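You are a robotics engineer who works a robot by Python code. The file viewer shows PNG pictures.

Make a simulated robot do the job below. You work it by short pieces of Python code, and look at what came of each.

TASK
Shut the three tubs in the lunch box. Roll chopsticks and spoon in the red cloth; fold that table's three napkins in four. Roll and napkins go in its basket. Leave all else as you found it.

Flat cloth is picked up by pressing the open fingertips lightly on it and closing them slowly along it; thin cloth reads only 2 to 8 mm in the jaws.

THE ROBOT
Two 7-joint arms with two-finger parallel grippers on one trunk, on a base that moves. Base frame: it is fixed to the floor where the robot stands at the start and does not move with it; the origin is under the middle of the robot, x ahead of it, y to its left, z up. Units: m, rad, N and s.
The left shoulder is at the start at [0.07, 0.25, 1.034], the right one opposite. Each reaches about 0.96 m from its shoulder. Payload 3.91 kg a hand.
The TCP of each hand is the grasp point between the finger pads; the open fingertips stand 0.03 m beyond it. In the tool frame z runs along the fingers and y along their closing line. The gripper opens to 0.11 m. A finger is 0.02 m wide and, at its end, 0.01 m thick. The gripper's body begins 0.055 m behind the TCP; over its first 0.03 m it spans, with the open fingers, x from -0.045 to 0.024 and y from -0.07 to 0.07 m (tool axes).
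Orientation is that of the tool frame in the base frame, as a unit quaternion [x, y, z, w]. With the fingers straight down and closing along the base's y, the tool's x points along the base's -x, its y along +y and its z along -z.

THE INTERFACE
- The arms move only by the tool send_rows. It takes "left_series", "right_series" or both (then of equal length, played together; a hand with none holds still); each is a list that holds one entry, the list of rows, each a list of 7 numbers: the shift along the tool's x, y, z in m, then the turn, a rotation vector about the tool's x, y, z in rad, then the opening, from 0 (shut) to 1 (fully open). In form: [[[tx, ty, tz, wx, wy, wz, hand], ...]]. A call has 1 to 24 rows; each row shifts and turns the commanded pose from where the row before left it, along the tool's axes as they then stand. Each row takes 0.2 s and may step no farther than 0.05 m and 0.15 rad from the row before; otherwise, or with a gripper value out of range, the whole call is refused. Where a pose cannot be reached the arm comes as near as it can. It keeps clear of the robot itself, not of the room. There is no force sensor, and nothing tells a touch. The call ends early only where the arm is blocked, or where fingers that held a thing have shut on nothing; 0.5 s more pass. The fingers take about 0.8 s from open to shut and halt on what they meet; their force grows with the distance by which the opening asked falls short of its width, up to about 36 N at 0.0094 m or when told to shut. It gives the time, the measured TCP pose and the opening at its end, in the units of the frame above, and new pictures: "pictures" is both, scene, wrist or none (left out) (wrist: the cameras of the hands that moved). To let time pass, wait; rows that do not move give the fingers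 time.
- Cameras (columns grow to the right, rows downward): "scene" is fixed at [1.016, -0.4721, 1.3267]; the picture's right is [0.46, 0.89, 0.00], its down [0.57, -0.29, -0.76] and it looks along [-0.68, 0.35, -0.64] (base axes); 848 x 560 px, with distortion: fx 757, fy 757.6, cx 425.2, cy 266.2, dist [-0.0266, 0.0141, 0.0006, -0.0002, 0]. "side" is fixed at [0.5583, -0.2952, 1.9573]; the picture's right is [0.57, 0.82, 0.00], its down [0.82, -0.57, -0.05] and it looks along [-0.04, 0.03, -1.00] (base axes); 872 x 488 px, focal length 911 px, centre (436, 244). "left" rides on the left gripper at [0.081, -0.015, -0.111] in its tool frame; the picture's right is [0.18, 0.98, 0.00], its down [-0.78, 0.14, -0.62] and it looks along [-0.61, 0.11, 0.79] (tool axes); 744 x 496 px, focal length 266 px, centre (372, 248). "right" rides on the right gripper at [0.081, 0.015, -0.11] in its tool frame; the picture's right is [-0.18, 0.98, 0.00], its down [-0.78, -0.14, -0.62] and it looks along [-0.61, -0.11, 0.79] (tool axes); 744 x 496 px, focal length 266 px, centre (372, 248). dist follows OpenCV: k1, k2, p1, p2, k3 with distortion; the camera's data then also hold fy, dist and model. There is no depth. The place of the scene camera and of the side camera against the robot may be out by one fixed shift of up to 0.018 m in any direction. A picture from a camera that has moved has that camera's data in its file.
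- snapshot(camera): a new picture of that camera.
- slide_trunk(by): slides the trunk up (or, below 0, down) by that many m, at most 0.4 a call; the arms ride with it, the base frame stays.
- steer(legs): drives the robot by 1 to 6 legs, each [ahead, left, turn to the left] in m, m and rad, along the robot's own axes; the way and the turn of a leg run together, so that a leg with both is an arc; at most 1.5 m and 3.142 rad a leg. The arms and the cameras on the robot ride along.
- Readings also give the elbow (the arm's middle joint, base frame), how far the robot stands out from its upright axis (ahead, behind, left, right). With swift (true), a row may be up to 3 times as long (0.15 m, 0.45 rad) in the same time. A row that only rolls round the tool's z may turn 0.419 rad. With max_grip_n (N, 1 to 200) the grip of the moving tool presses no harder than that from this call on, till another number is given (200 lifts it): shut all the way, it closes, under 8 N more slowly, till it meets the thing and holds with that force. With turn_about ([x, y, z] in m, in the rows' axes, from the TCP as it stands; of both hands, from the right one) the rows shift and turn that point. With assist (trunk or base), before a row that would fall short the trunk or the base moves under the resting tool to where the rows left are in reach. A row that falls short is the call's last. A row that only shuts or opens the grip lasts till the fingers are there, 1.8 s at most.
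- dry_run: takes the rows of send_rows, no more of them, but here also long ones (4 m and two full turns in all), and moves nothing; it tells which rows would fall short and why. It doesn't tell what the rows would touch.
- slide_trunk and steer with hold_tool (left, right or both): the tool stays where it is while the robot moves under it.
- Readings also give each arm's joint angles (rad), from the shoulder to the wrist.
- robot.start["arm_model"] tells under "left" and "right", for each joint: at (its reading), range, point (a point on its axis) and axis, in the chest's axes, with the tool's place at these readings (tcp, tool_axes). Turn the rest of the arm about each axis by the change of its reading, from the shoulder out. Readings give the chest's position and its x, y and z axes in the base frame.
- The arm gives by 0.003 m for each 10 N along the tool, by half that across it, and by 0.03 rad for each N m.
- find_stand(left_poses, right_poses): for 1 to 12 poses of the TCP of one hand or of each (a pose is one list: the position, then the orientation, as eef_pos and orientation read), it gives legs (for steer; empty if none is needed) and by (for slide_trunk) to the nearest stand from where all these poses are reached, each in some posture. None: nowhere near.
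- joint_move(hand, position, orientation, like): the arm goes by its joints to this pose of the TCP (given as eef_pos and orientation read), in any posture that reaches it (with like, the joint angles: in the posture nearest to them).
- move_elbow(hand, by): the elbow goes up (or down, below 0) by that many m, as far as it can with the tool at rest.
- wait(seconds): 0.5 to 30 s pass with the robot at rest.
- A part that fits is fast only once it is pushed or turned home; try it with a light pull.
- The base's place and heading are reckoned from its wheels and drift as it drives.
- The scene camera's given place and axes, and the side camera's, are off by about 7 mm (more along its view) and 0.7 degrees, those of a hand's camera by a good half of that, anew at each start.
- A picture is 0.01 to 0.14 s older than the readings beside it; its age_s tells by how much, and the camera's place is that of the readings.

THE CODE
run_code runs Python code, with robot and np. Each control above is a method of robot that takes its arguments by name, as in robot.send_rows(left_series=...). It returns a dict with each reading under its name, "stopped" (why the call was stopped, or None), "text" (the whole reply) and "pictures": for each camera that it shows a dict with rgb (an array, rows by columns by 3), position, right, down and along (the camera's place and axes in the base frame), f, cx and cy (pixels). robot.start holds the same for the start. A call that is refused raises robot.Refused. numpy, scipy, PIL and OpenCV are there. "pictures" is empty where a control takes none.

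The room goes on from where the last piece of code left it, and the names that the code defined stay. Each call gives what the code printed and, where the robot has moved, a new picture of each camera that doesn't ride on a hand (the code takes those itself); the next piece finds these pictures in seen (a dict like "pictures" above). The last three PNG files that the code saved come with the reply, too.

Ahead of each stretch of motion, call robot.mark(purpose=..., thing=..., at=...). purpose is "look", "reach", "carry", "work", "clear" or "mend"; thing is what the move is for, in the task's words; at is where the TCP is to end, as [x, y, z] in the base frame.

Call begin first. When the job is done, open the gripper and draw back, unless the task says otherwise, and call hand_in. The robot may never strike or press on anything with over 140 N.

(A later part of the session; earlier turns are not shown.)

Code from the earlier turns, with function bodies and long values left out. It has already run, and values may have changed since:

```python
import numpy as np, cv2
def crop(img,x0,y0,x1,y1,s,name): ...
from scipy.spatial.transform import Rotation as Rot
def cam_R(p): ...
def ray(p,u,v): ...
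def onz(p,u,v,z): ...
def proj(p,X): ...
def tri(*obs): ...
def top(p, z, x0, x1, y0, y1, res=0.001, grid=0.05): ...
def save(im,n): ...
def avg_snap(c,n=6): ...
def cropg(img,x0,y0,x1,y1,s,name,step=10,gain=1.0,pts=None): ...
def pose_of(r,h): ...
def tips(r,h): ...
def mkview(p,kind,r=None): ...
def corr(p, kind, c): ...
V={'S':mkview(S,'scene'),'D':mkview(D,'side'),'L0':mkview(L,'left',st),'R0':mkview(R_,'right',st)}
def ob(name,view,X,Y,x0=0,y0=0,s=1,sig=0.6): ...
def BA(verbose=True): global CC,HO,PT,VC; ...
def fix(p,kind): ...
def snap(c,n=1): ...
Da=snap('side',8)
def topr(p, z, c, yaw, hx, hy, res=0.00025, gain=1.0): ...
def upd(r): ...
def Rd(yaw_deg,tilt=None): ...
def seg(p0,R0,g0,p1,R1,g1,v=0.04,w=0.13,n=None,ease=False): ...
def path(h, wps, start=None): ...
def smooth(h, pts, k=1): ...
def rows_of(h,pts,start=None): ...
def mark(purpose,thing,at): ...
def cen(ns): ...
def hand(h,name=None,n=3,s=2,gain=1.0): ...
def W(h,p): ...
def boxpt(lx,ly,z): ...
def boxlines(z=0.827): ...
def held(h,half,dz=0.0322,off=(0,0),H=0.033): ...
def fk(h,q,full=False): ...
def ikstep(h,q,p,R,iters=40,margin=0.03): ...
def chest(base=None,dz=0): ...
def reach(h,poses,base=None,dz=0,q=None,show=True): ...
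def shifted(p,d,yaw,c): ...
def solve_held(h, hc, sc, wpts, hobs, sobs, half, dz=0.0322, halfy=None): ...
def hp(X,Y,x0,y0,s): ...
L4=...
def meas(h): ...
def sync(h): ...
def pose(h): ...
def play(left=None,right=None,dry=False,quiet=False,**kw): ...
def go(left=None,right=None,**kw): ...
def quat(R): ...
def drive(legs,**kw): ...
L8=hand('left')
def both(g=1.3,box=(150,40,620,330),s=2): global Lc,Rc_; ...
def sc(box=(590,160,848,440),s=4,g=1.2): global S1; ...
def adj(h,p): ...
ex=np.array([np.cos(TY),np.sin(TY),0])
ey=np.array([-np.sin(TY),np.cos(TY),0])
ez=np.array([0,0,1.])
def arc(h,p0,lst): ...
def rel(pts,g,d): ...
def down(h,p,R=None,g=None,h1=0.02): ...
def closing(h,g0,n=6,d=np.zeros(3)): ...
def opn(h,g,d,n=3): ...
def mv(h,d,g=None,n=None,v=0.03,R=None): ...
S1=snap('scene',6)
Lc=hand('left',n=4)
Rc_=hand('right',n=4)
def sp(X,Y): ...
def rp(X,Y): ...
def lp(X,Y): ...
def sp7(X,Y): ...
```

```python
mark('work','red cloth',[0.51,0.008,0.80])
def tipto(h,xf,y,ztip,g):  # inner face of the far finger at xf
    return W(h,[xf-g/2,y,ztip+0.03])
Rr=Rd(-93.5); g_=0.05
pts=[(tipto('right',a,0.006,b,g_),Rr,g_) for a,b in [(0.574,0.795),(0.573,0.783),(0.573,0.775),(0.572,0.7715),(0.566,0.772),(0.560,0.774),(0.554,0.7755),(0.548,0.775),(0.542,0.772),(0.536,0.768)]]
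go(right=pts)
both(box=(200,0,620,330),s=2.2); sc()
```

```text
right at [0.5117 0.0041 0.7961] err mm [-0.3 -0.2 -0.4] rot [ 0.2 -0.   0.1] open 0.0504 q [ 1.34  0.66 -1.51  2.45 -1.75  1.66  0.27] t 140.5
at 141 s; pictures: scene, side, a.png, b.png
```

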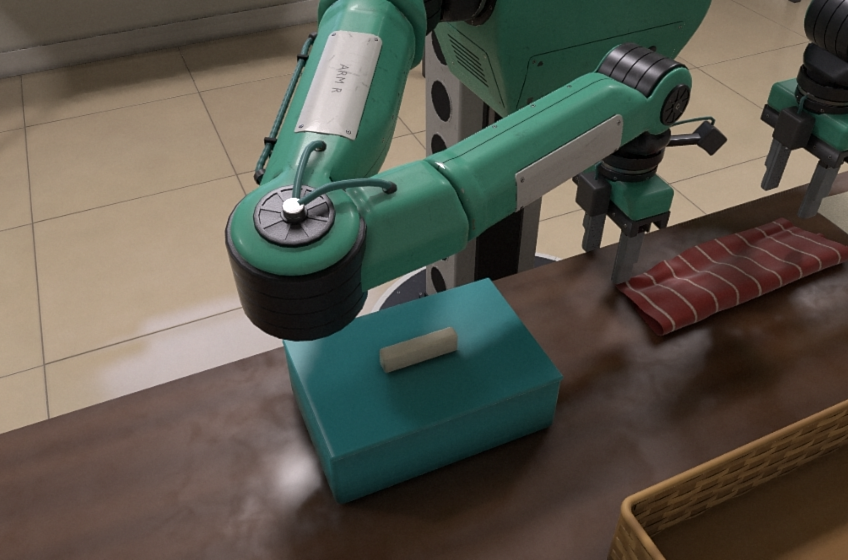

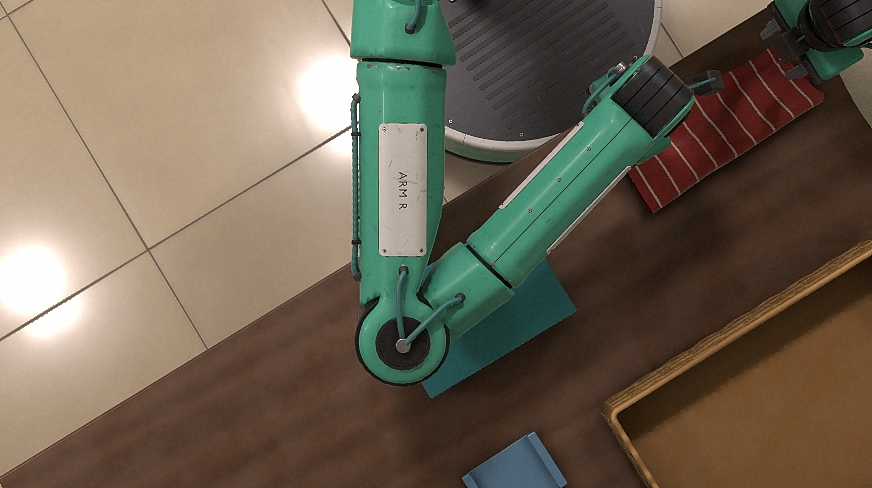

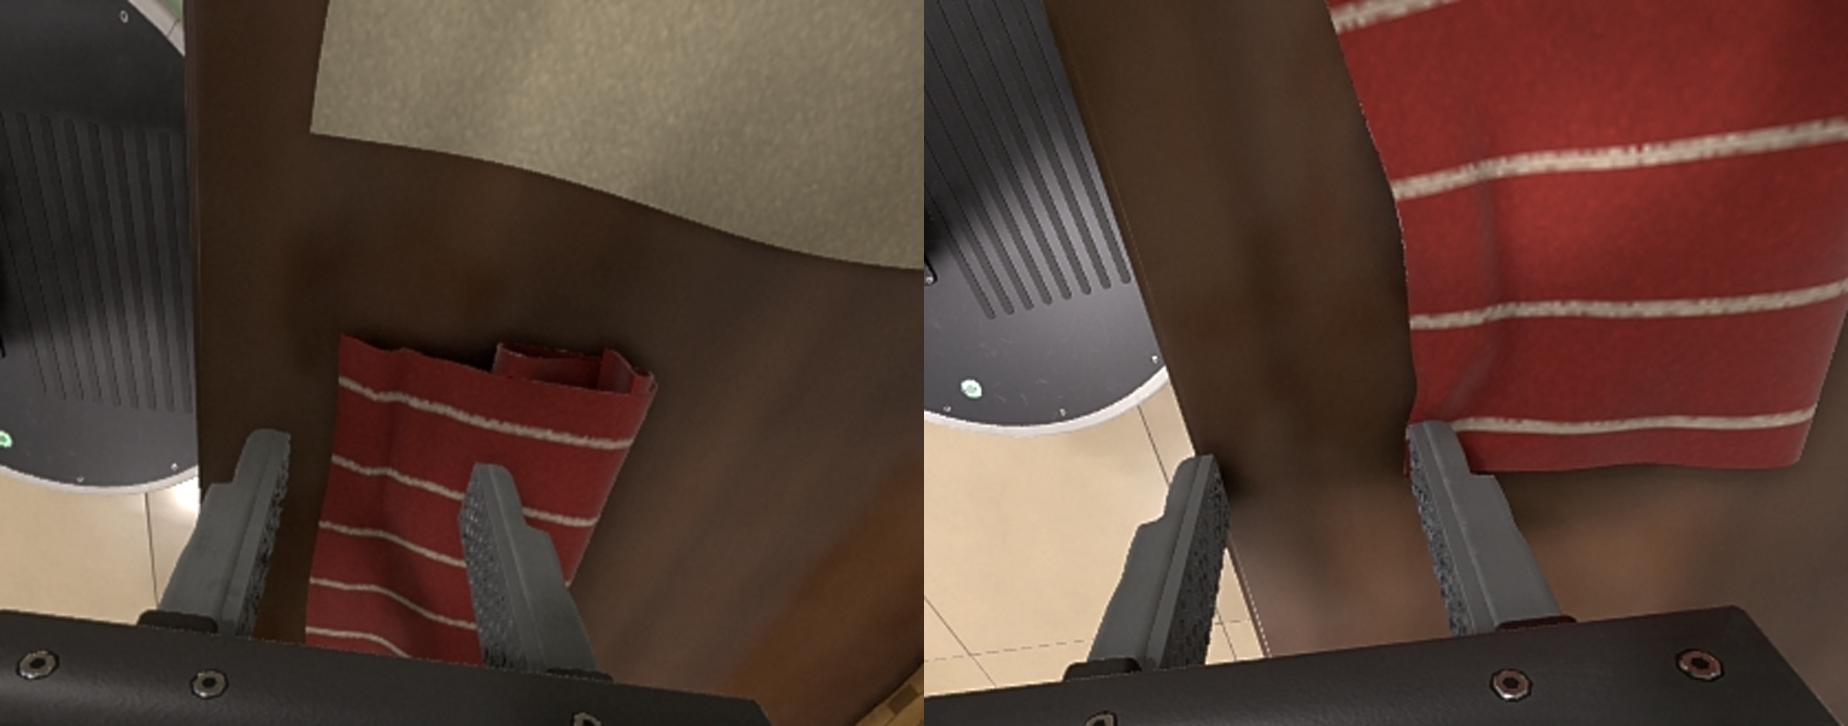

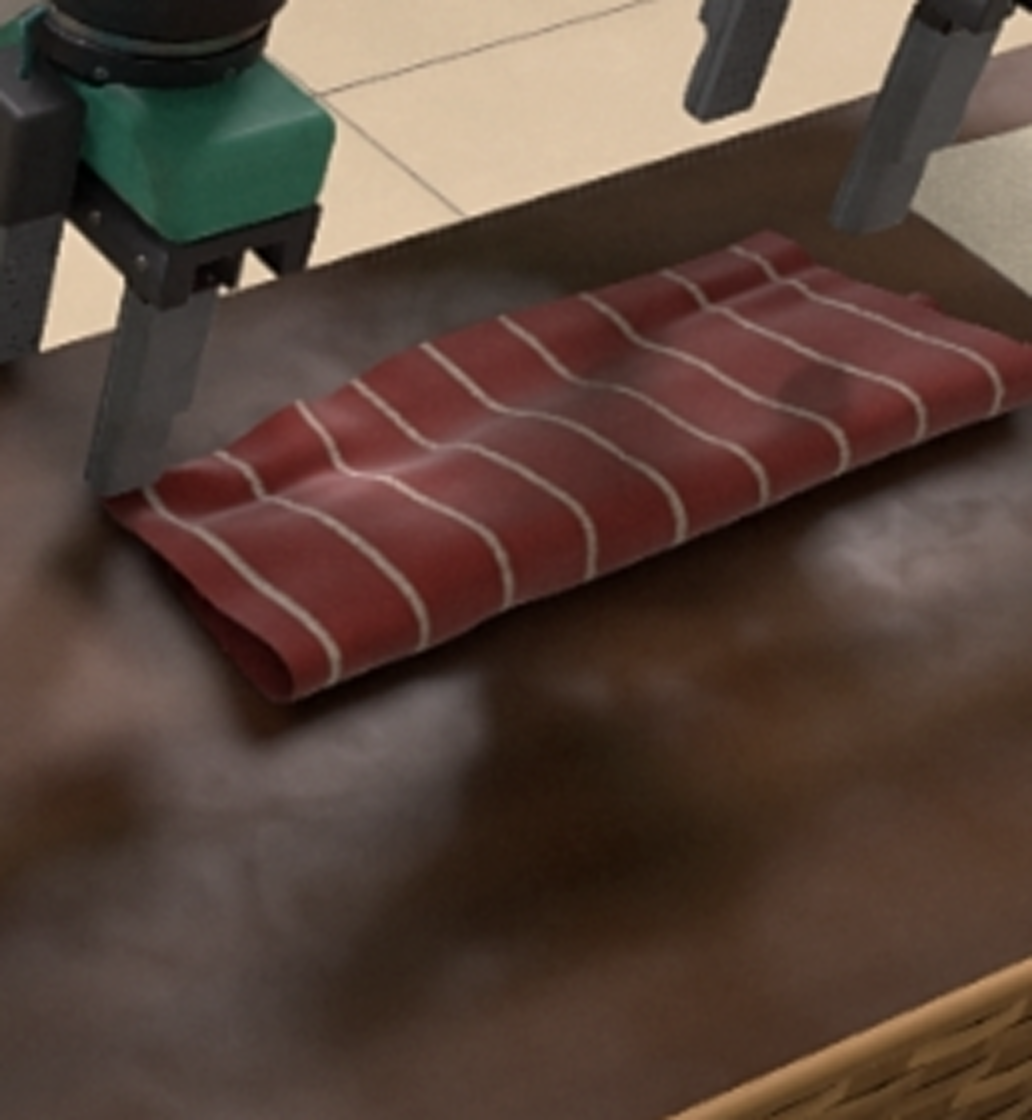

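```python
save(np.hstack([top(L4,0.8365,0.75,1.2,-0.3,0.3,0.0007,0.05),top(L4,0.768,0.75,1.2,-0.3,0.3,0.0007,0.05)]),'a.png')
save(np.hstack([top(L8,0.8365,0.75,1.2,-0.3,0.3,0.0007,0.05),top(fix(V['L0']['p'],'left'),0.8365,0.75,1.2,-0.3,0.3,0.0007,0.05)]),'b.png')
save(top(Da,0.8365,0.75,1.2,-0.3,0.3,0.0007,0.05),'c.png')
```

```text
at 141 s; pictures: a.png, b.png, c.png
```

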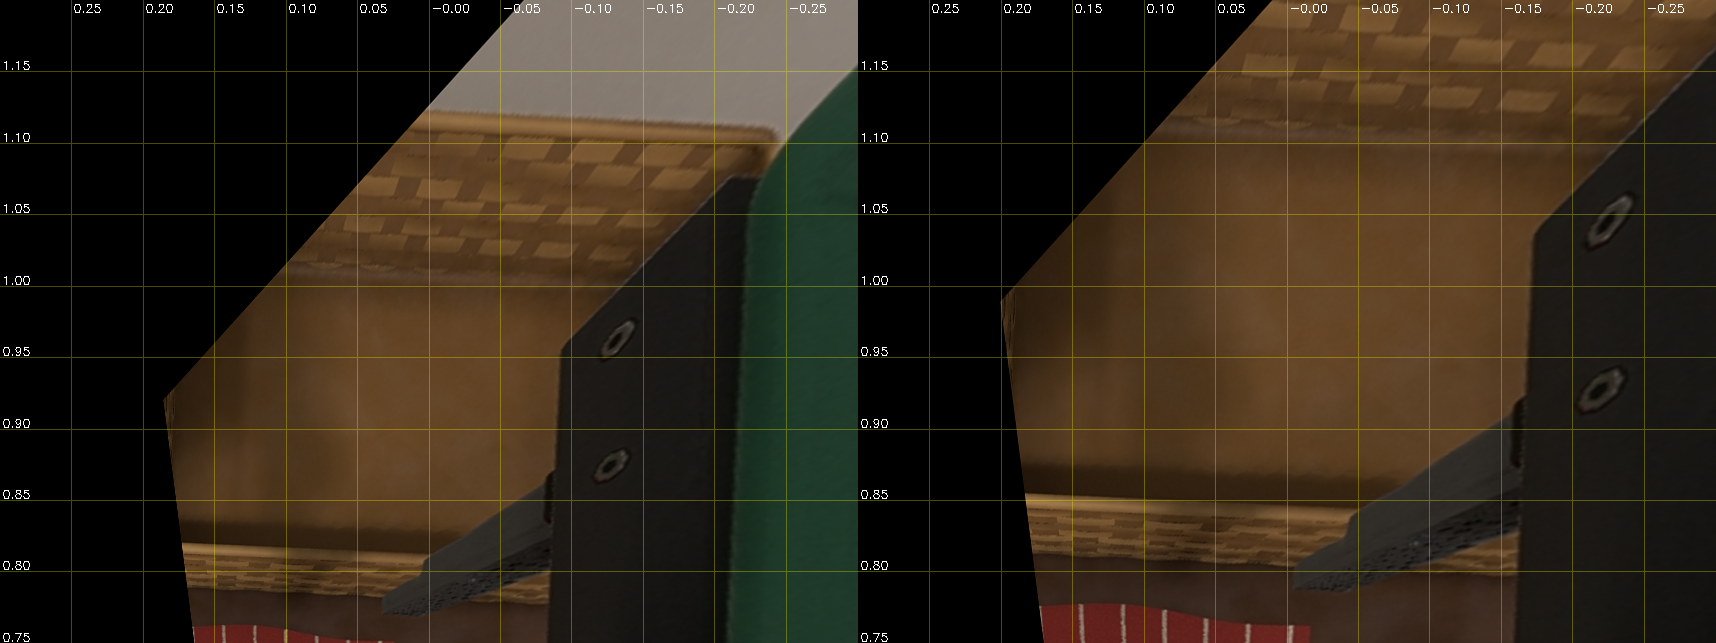

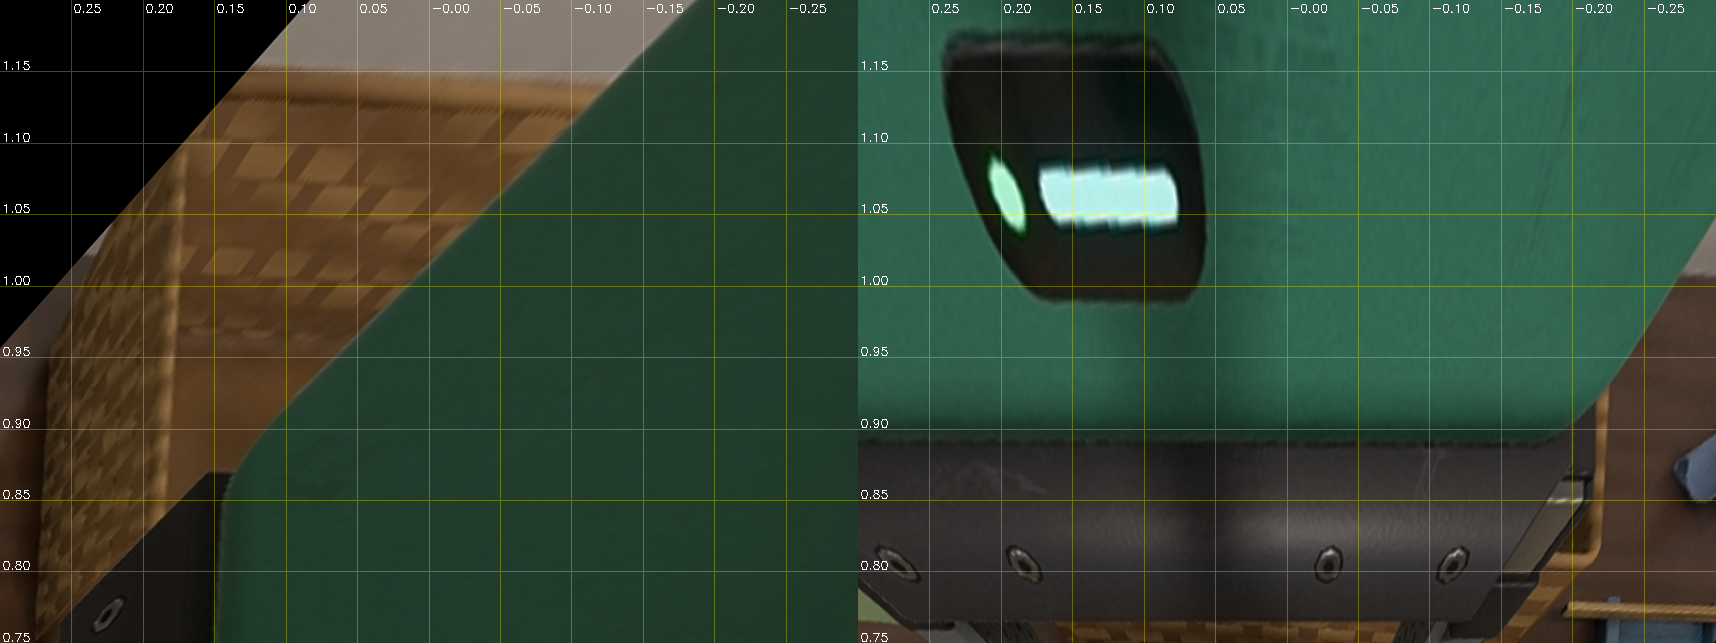

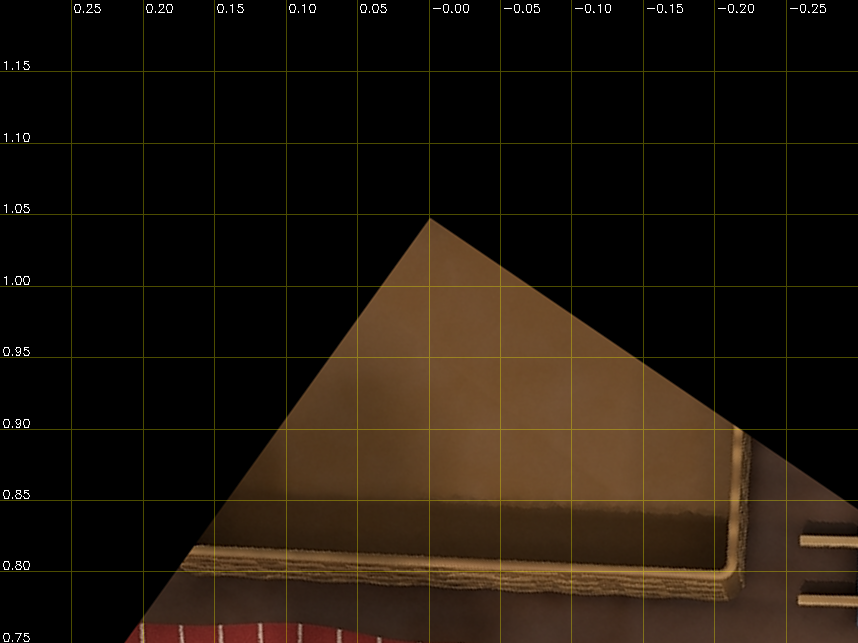

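```python
g=W('right',[0.606,0.124,0.7985])
mark('reach','roll',g)
pr=smooth('right',path('right',[dict(p=pose('right')[0]+ez*0.035,n=2),dict(p=g+ez*0.04,R=Rd(-92.5),g=0.066,v=0.035),dict(p=g+ez*0.035,n=1)]))
pl=smooth('left',path('left',[dict(p=[0.60,0.40,0.90],v=0.045)]))
go(right=pr,left=pl)
Rc_=hand('right'); save(top(Rc_,0.774,0.50,0.70,0.0,0.25,0.0003,0.02),'c.png')
```

```text
left at [0.6004 0.3997 0.9008] err mm [ 0.4 -0.3  0.8] rot [0.3 0.2 0. ] open 0.0496 q [ 1.54  1.14 -1.35  2.28  1.69 -1.73 -0.48] t 143.3
right at [0.607  0.1211 0.8315] err mm [ 0.  -1.2 -0.5] rot [ 0.2 -0.   0.1] open 0.0664 q [ 1.43  0.35 -1.45  2.04 -1.67  1.69  0.16] t 143.3
at 143 s; pictures: scene, side, c.png
```

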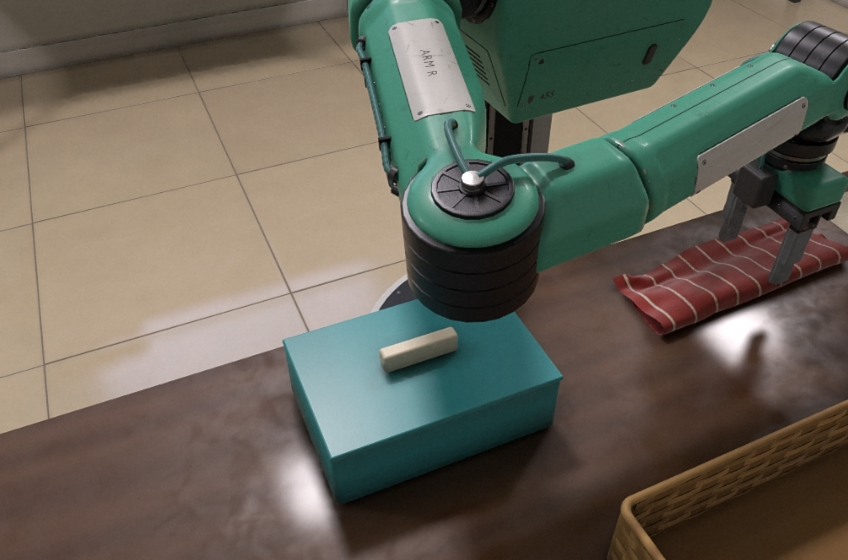

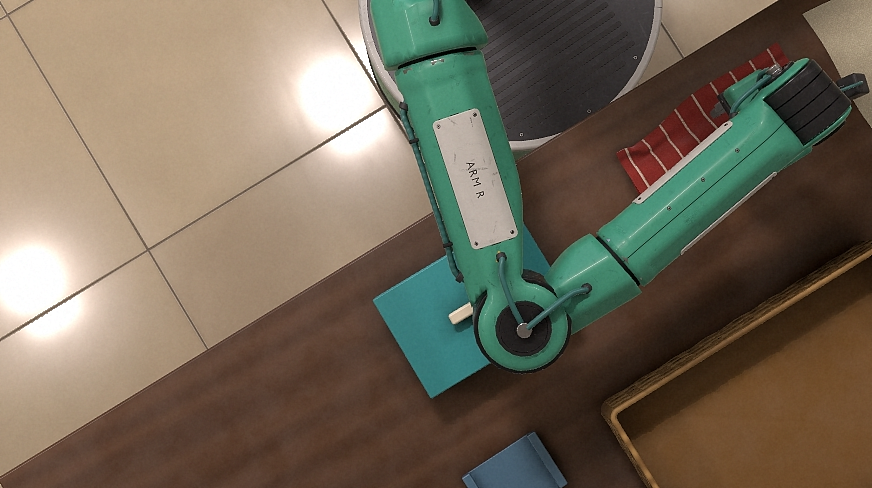

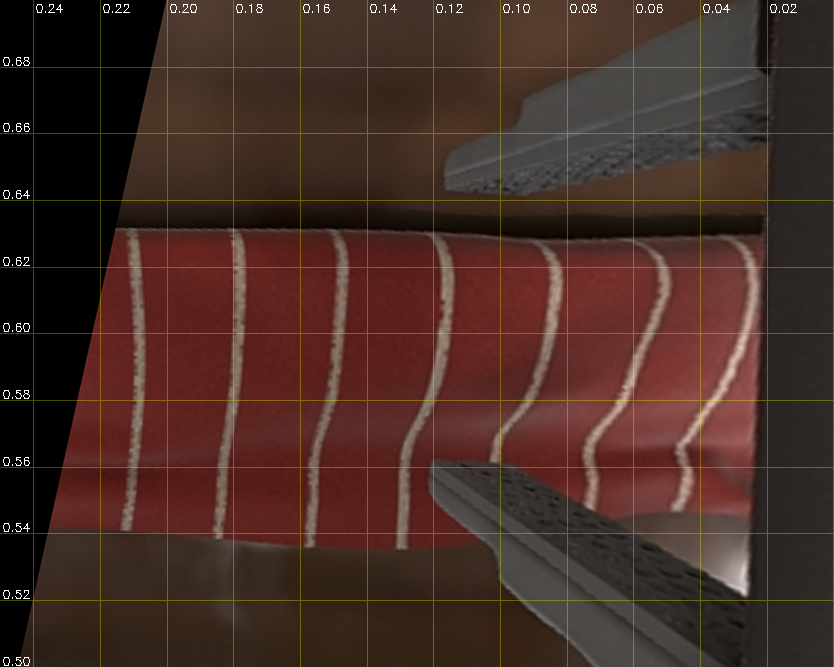

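```python
g=W('right',[0.6035,0.124,0.7975])
go(right=path('right',[dict(p=g,v=0.009)]),quiet=True)
p,R=pose('right')
go(right=[(p+ez*0.0006*(-1)**i*0,R,gg) for i,gg in enumerate([0.0])],max_grip_n=9)
both(box=(200,0,620,330),s=2.2); sc()
```

```text
right at [0.6042 0.122  0.796 ] err mm [-0.3 -0.3 -0. ] rot [-0.1  0.2  0.1] open 0.0148 q [ 1.38  0.34 -1.5   2.04 -1.73  1.66  0.15] t 149.0
at 150 s; pictures: scene, side, a.png, b.png
```

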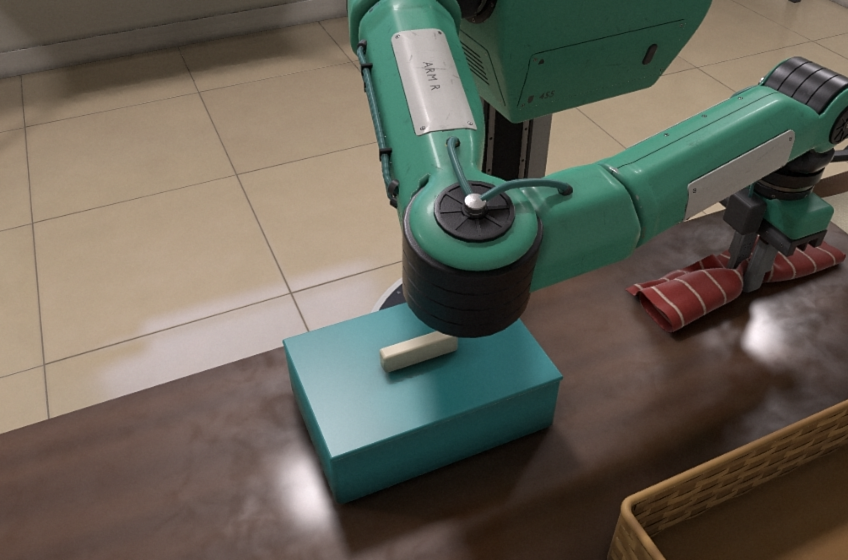

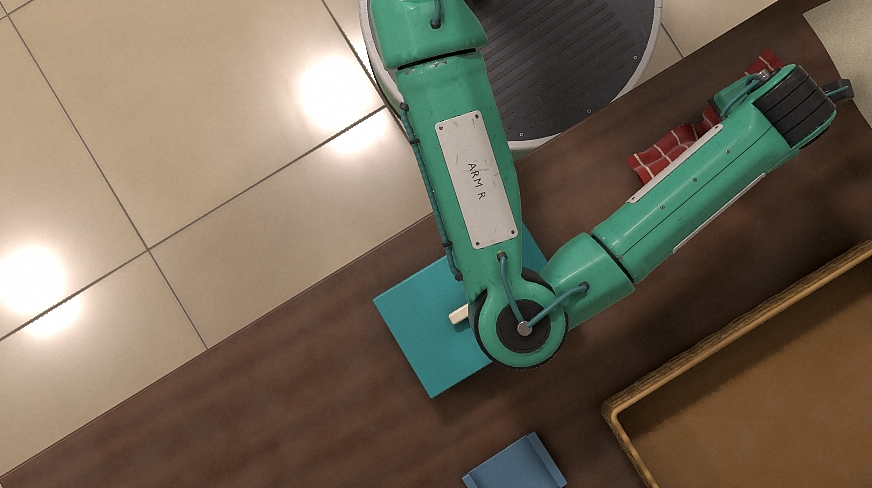

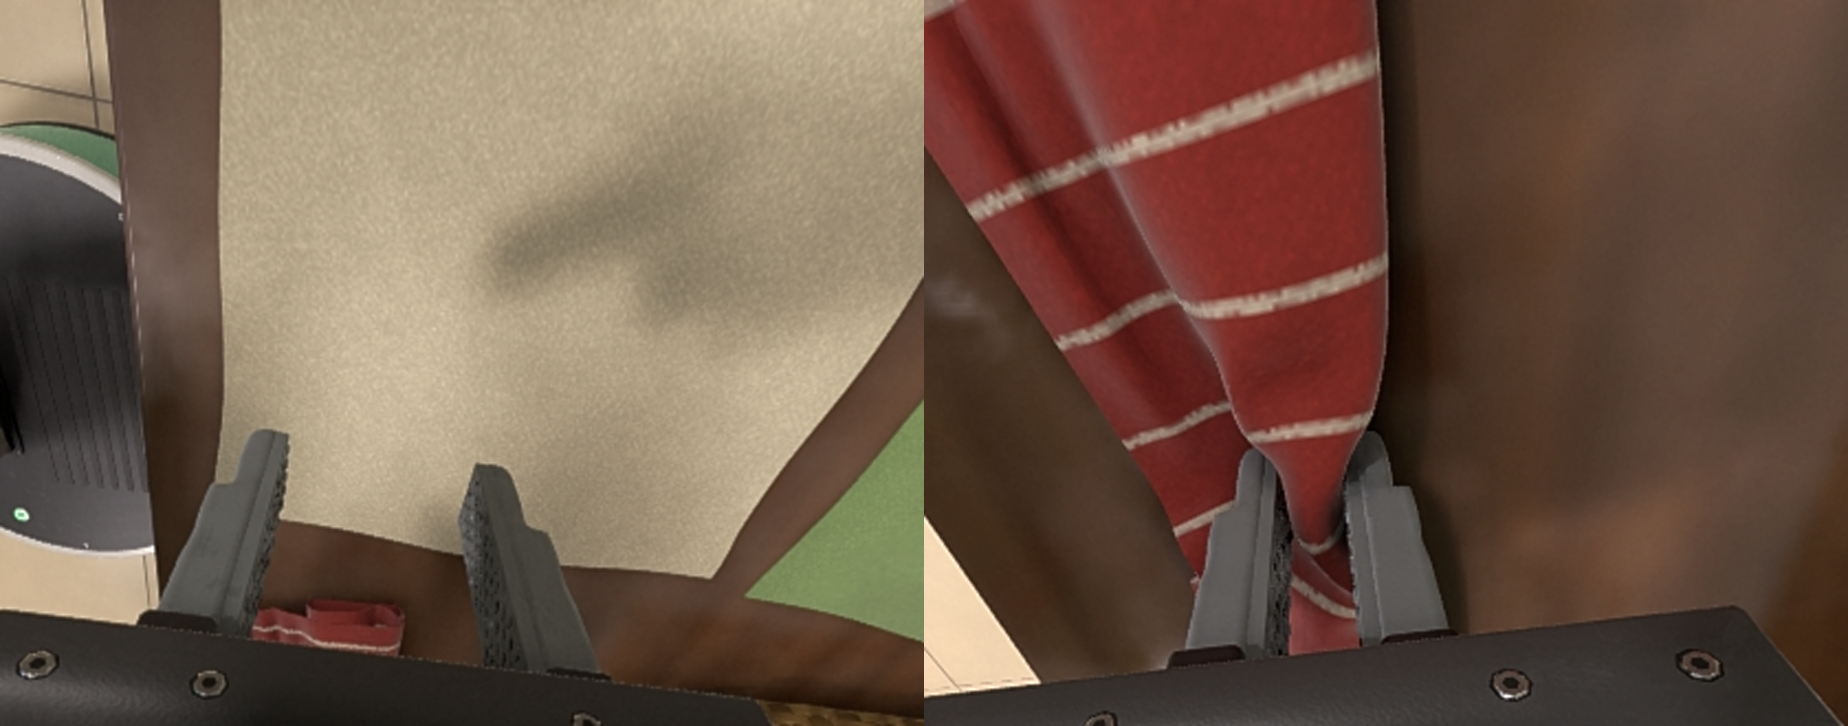

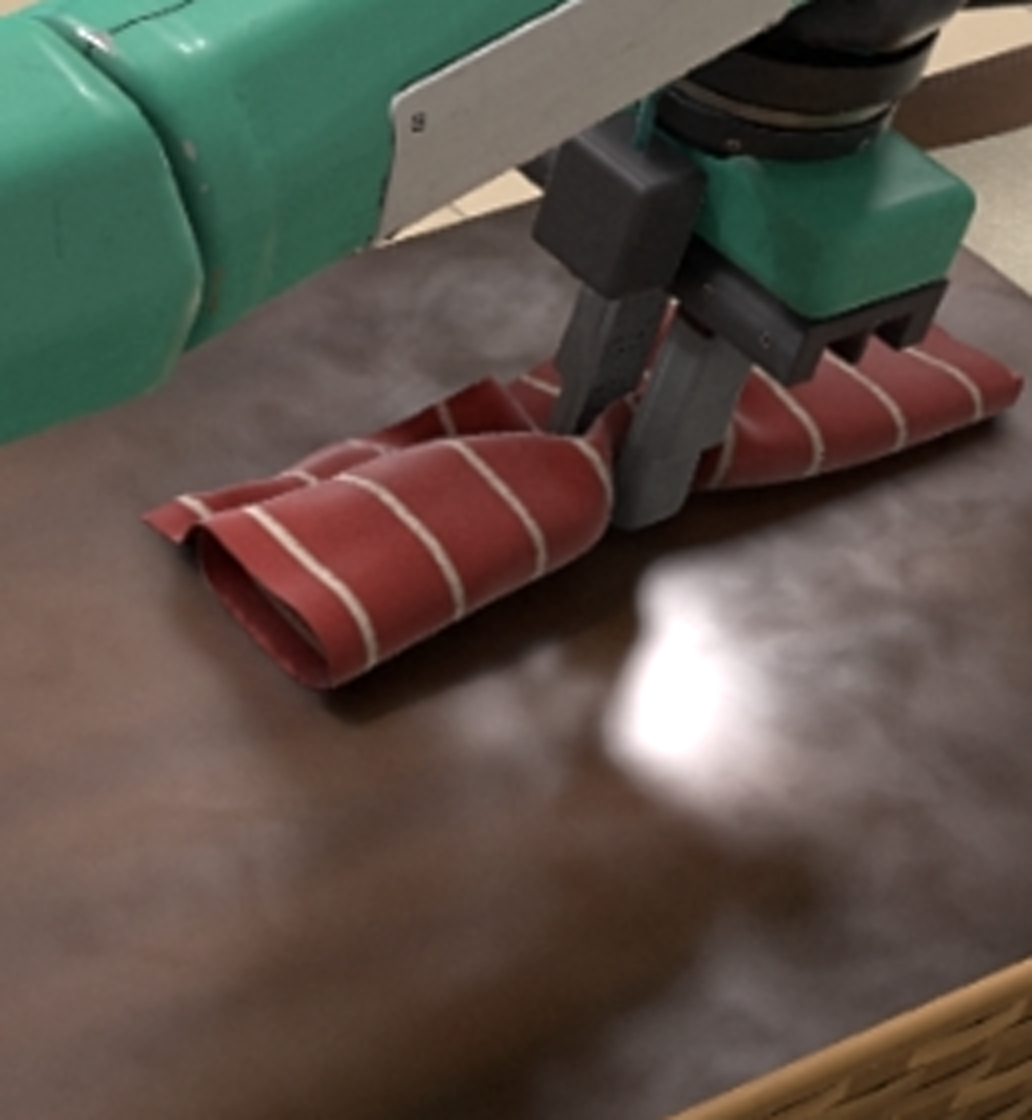

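```python
mark('carry','roll',[0.86,-0.01,0.80])
p,R=pose('right')
go(right=path('right',[dict(p=p+ez*0.012,n=2),dict(p=p+ez*0.065+ex*0.015,n=4)]))
both(box=(200,0,620,330),s=2.2); sc()
```

```text
right at [0.6191 0.1202 0.8608] err mm [-0.3 -1.2 -0.2] rot [-0.1  0.2 -0.1] open 0.0148 q [ 1.47  0.34 -1.41  2.01 -1.61  1.72  0.13] t 152.3
at 154 s; pictures: scene, side, a.png, b.png
```

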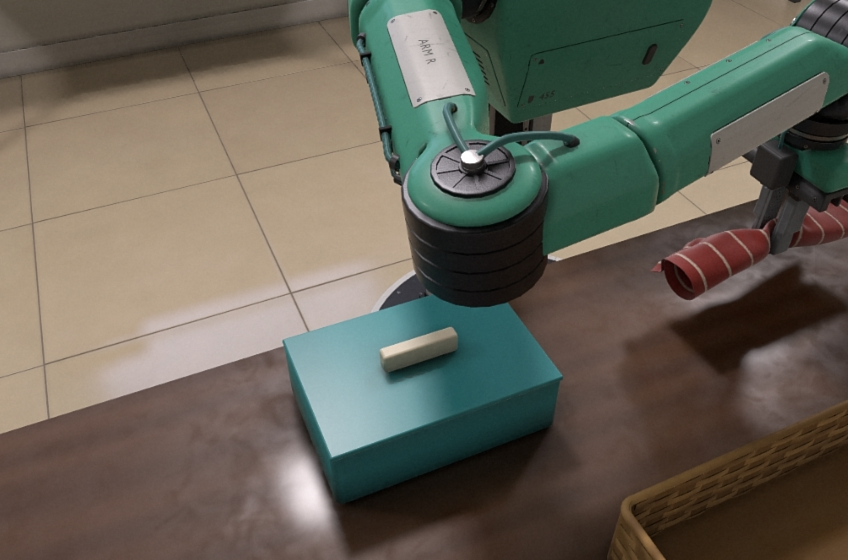

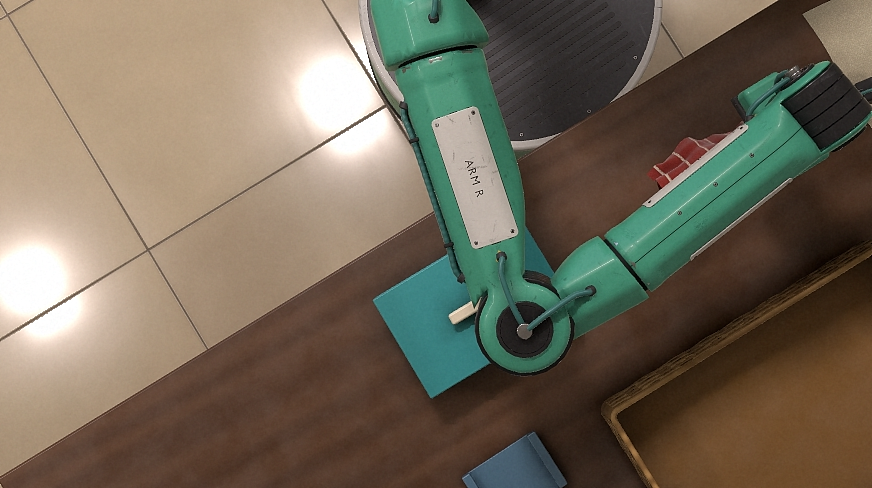

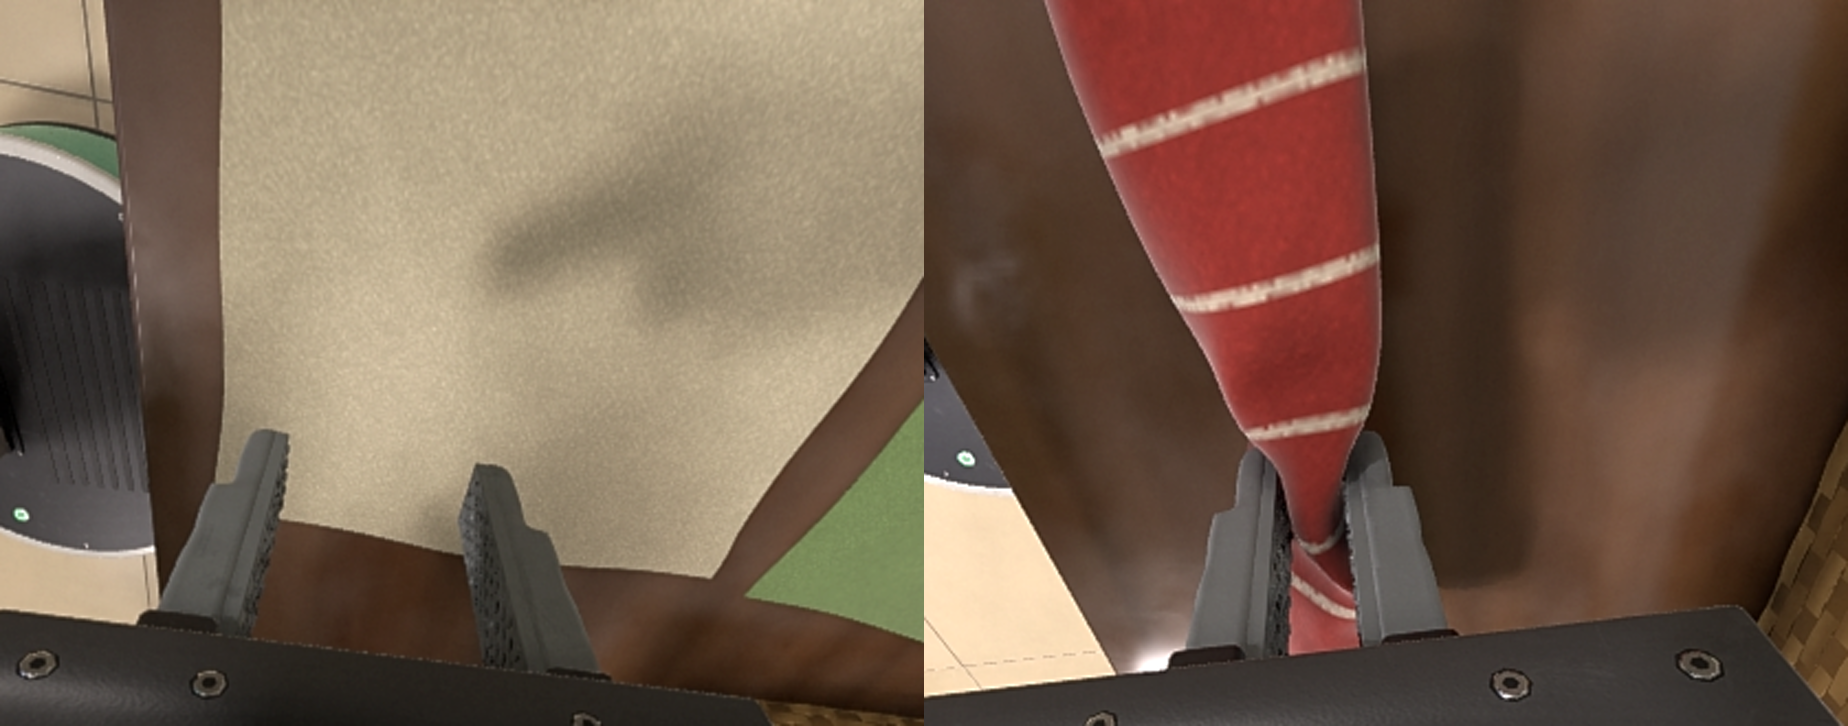

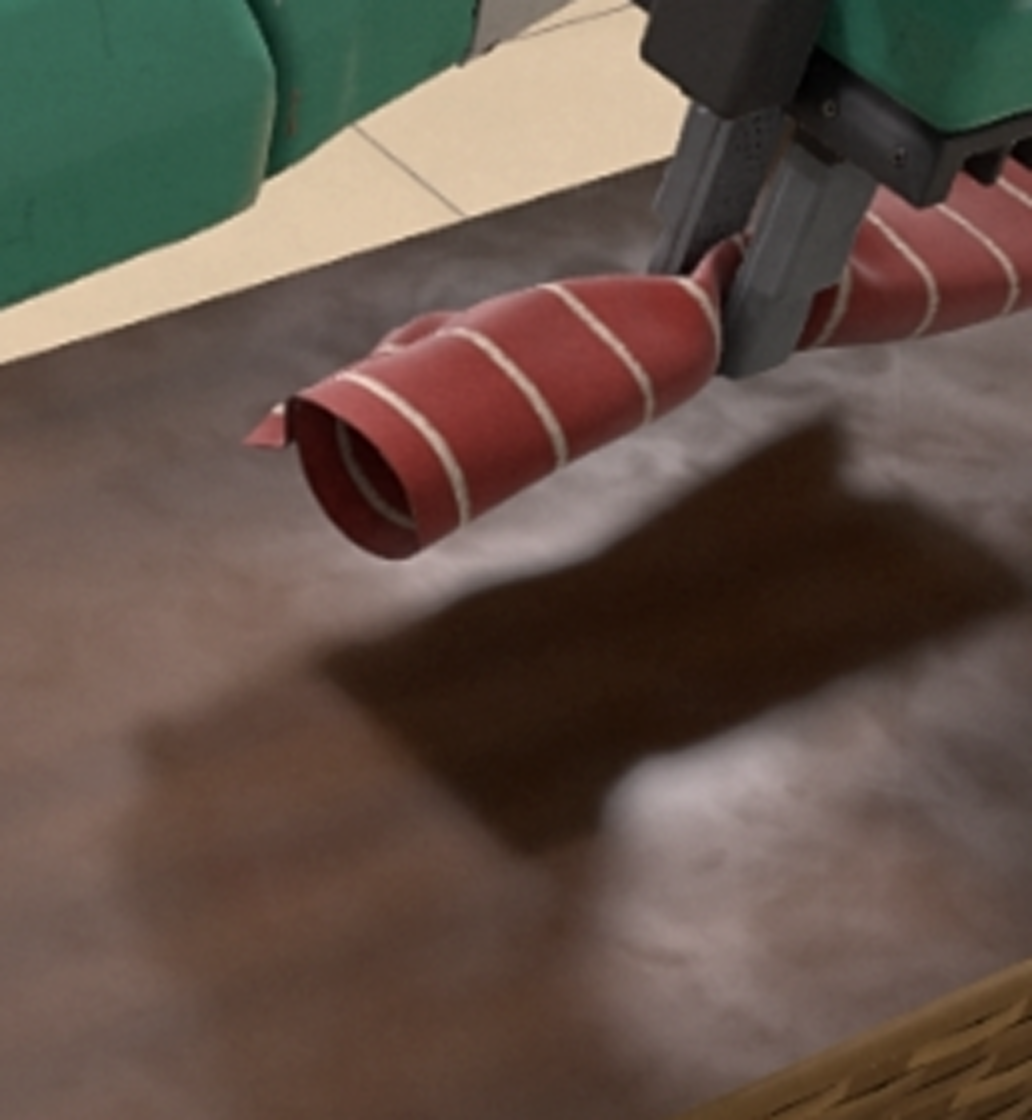

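```python
BF=0.768
def Rt(yaw,tilt): return Rot.from_rotvec(-ey*np.radians(tilt)).as_matrix()@Rd(yaw)
def tipp(h,x,y,z,R): return W(h,np.array([x,y,z])-R[:,2]*0.03)
def rimclear(p,R):
    pts=[p+R@np.array([0,s*w,z]) for s in(-1,1) for w,zs in((0.072,np.linspace(-0.11,-0.055,8)),(0.055,np.linspace(-0.25,-0.11,10))) for z in zs]+[p+R@np.array([0,y,-0.055]) for y in np.linspace(-.07,.07,10)]
    return min(np.hypot(q[0]-0.806,max(0,q[2]-0.832))-0.006 for q in pts)
lay=[(0.99,0.06,35),(0.983,0.048,35),(0.972,0.037,34),(0.958,0.028,30),(0.942,0.021,24),(0.925,0.017,17),(0.906,0.014,11),(0.888,0.012,6),(0.872,0.010,2)]
LAY=[(tipp('right',x,-0.02-(x-0.87)*0.06,BF+hh,Rt(-93.2,t)),Rt(-93.2,t),0.0) for x,hh,t in lay]
print([round(rimclear(p,R),3) for p,R,_ in LAY])
p,R=pose('right')
pts=smooth('right',path('right',[dict(p=[0.70,0.085,0.935],R=Rt(-93.2,8),v=0.035),dict(p=[0.90,-0.01,0.935],R=Rt(-93.2,30),v=0.035),dict(p=LAY[0][0]+[-0.005,0,0.03],R=LAY[0][1],v=0.03),dict(p=LAY[0][0],v=0.015)]))
print([round(rimclear(p,R),3) for p,R,_ in pts])
if play(right=pts+LAY[1:],dry=True):
    play(right=pts)
    both(box=(200,0,620,330),s=2.2)
```

```text
[np.float64(0.071), np.float64(0.058), np.float64(0.045), np.float64(0.036), np.float64(0.029), np.float64(0.023), np.float64(0.017), np.float64(0.018), np.float64(0.022)]
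[np.float64(0.137), np.float64(0.142), np.float64(0.153), np.float64(0.162), np.float64(0.165), np.float64(0.161), np.float64(0.153), np.float64(0.143), np.float64(0.128), np.float64(0.116), np.float64(0.104), np.float64(0.092), np.float64(0.083), np.float64(0.081), np.float64(0.079), np.float64(0.075), np.float64(0.071)]
every row is in reach
right at [ 0.9727 -0.0287  0.8509] err mm [-1.1 -0.9 -0.2] rot [ 0.1 -0.2  0. ] open 0.0148 q [ 1.48  0.47 -1.49  1.36 -2.18  1.24 -0.55] t 160.9
at 161 s; pictures: scene, side, a.png
```

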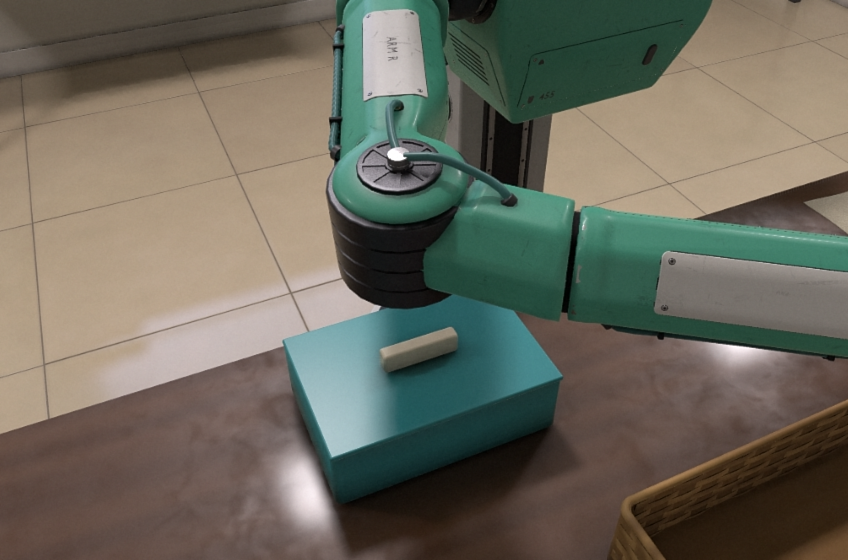

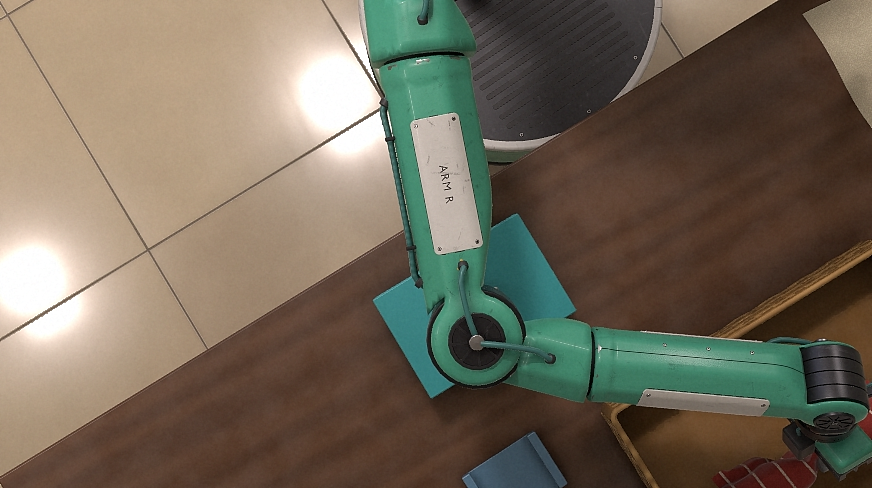

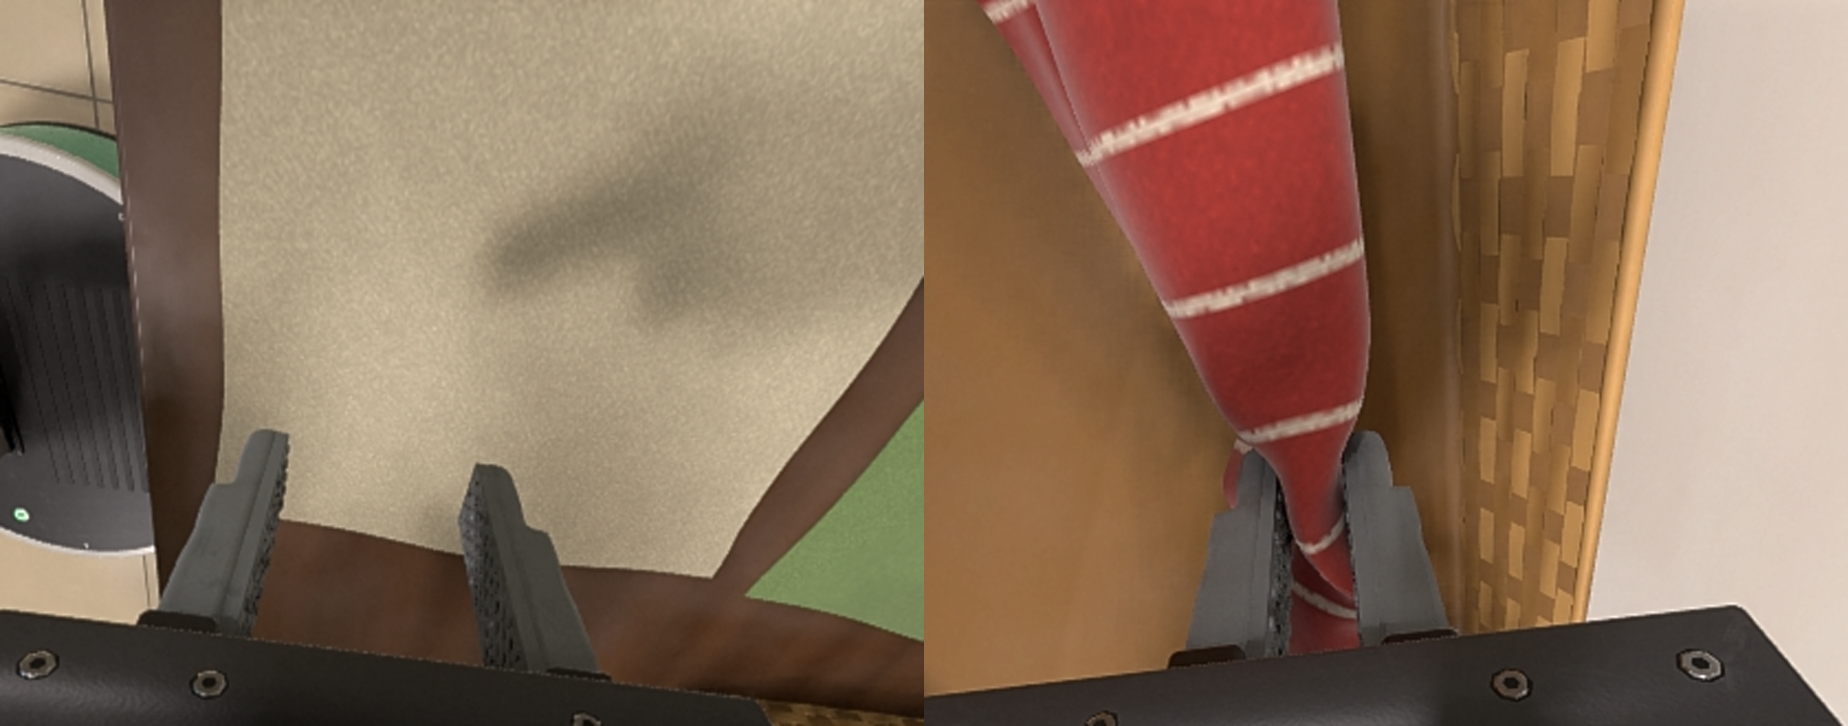

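```python
import time
print(pose('right'), meas('right'), HO)
print(len(LAY))
for r in LAY: print(r)
```

```text
(array([ 0.9738, -0.0278,  0.8511]), array([[ 0.0568,  0.8179,  0.5725],
       [ 0.9984, -0.0448, -0.035 ],
       [-0.003 ,  0.5736, -0.8192]])) (array([ 0.9727, -0.0287,  0.8509]), array([[ 0.0567,  0.8163,  0.5748],
       [ 0.9984, -0.0456, -0.0337],
       [-0.0013,  0.5758, -0.8176]])) {'left': array([0.0012, 0.002 , 0.0006]), 'right': array([-0.001 ,  0.0017,  0.0015])}
9
(array([ 0.9738, -0.0278,  0.8511]), array([[ 0.0568,  0.8179,  0.5725],
       [ 0.9984, -0.0448, -0.035 ],
       [-0.003 ,  0.5736, -0.8192]]), 0.0)
(array([ 0.9668, -0.0274,  0.8391]), array([[ 0.0568,  0.8179,  0.5725],
       [ 0.9984, -0.0448, -0.035 ],
       [-0.003 ,  0.5736, -0.8192]]), 0.0)
(array([ 0.9562, -0.0268,  0.8284]), array([[ 0.0567,  0.8278,  0.5581],
       [ 0.9984, -0.0454, -0.0341],
       [-0.0029,  0.5592, -0.829 ]]), 0.0)
(array([ 0.944 , -0.026 ,  0.8205]), array([[ 0.0565,  0.8647,  0.4991],
       [ 0.9984, -0.0476, -0.0305],
       [-0.0026,  0.5   , -0.866 ]]), 0.0)
(array([ 0.9308, -0.0252,  0.8149]), array([[ 0.0563,  0.9121,  0.406 ],
       [ 0.9984, -0.0505, -0.0248],
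       [-0.0021,  0.4067, -0.9135]]), 0.0)
(array([ 0.9172, -0.0244,  0.8122]), array([[ 0.056 ,  0.9548,  0.2918],
       [ 0.9984, -0.0532, -0.0178],
       [-0.0015,  0.2924, -0.9563]]), 0.0)
(array([ 0.9013, -0.0235,  0.81  ]), array([[ 0.0559,  0.9801,  0.1905],
       [ 0.9984, -0.0547, -0.0116],
       [-0.001 ,  0.1908, -0.9816]]), 0.0)
(array([ 0.8858, -0.0226,  0.8083]), array([[ 0.0559,  0.993 ,  0.1043],
       [ 0.9984, -0.0555, -0.0064],
       [-0.0005,  0.1045, -0.9945]]), 0.0)
(array([ 0.8719, -0.0217,  0.8065]), array([[ 0.0558,  0.9978,  0.0348],
       [ 0.9984, -0.0558, -0.0021],
       [-0.0002,  0.0349, -0.9994]]), 0.0)
at 161 s; pictures: none, as the robot has not moved
```

```python
mark('carry','the red cloth roll',LAY[-1][0])
play(right=LAY[1:6])
Rc_=hand('right',n=2)
cropg(Rc_['rgb'],150,40,620,400,2,'a.png',gain=1.3)
sc(box=(590,160,848,560),s=3)
```

```text
right at [ 0.9157 -0.0246  0.8126] err mm [-1.5 -0.2  0.4] rot [ 0.2 -0.  -0.1] open 0.0148 q [ 1.45  0.48 -1.47  1.37 -1.93  1.42 -0.61] t 162.4
at 163 s; pictures: scene, side, a.png, b.png
```

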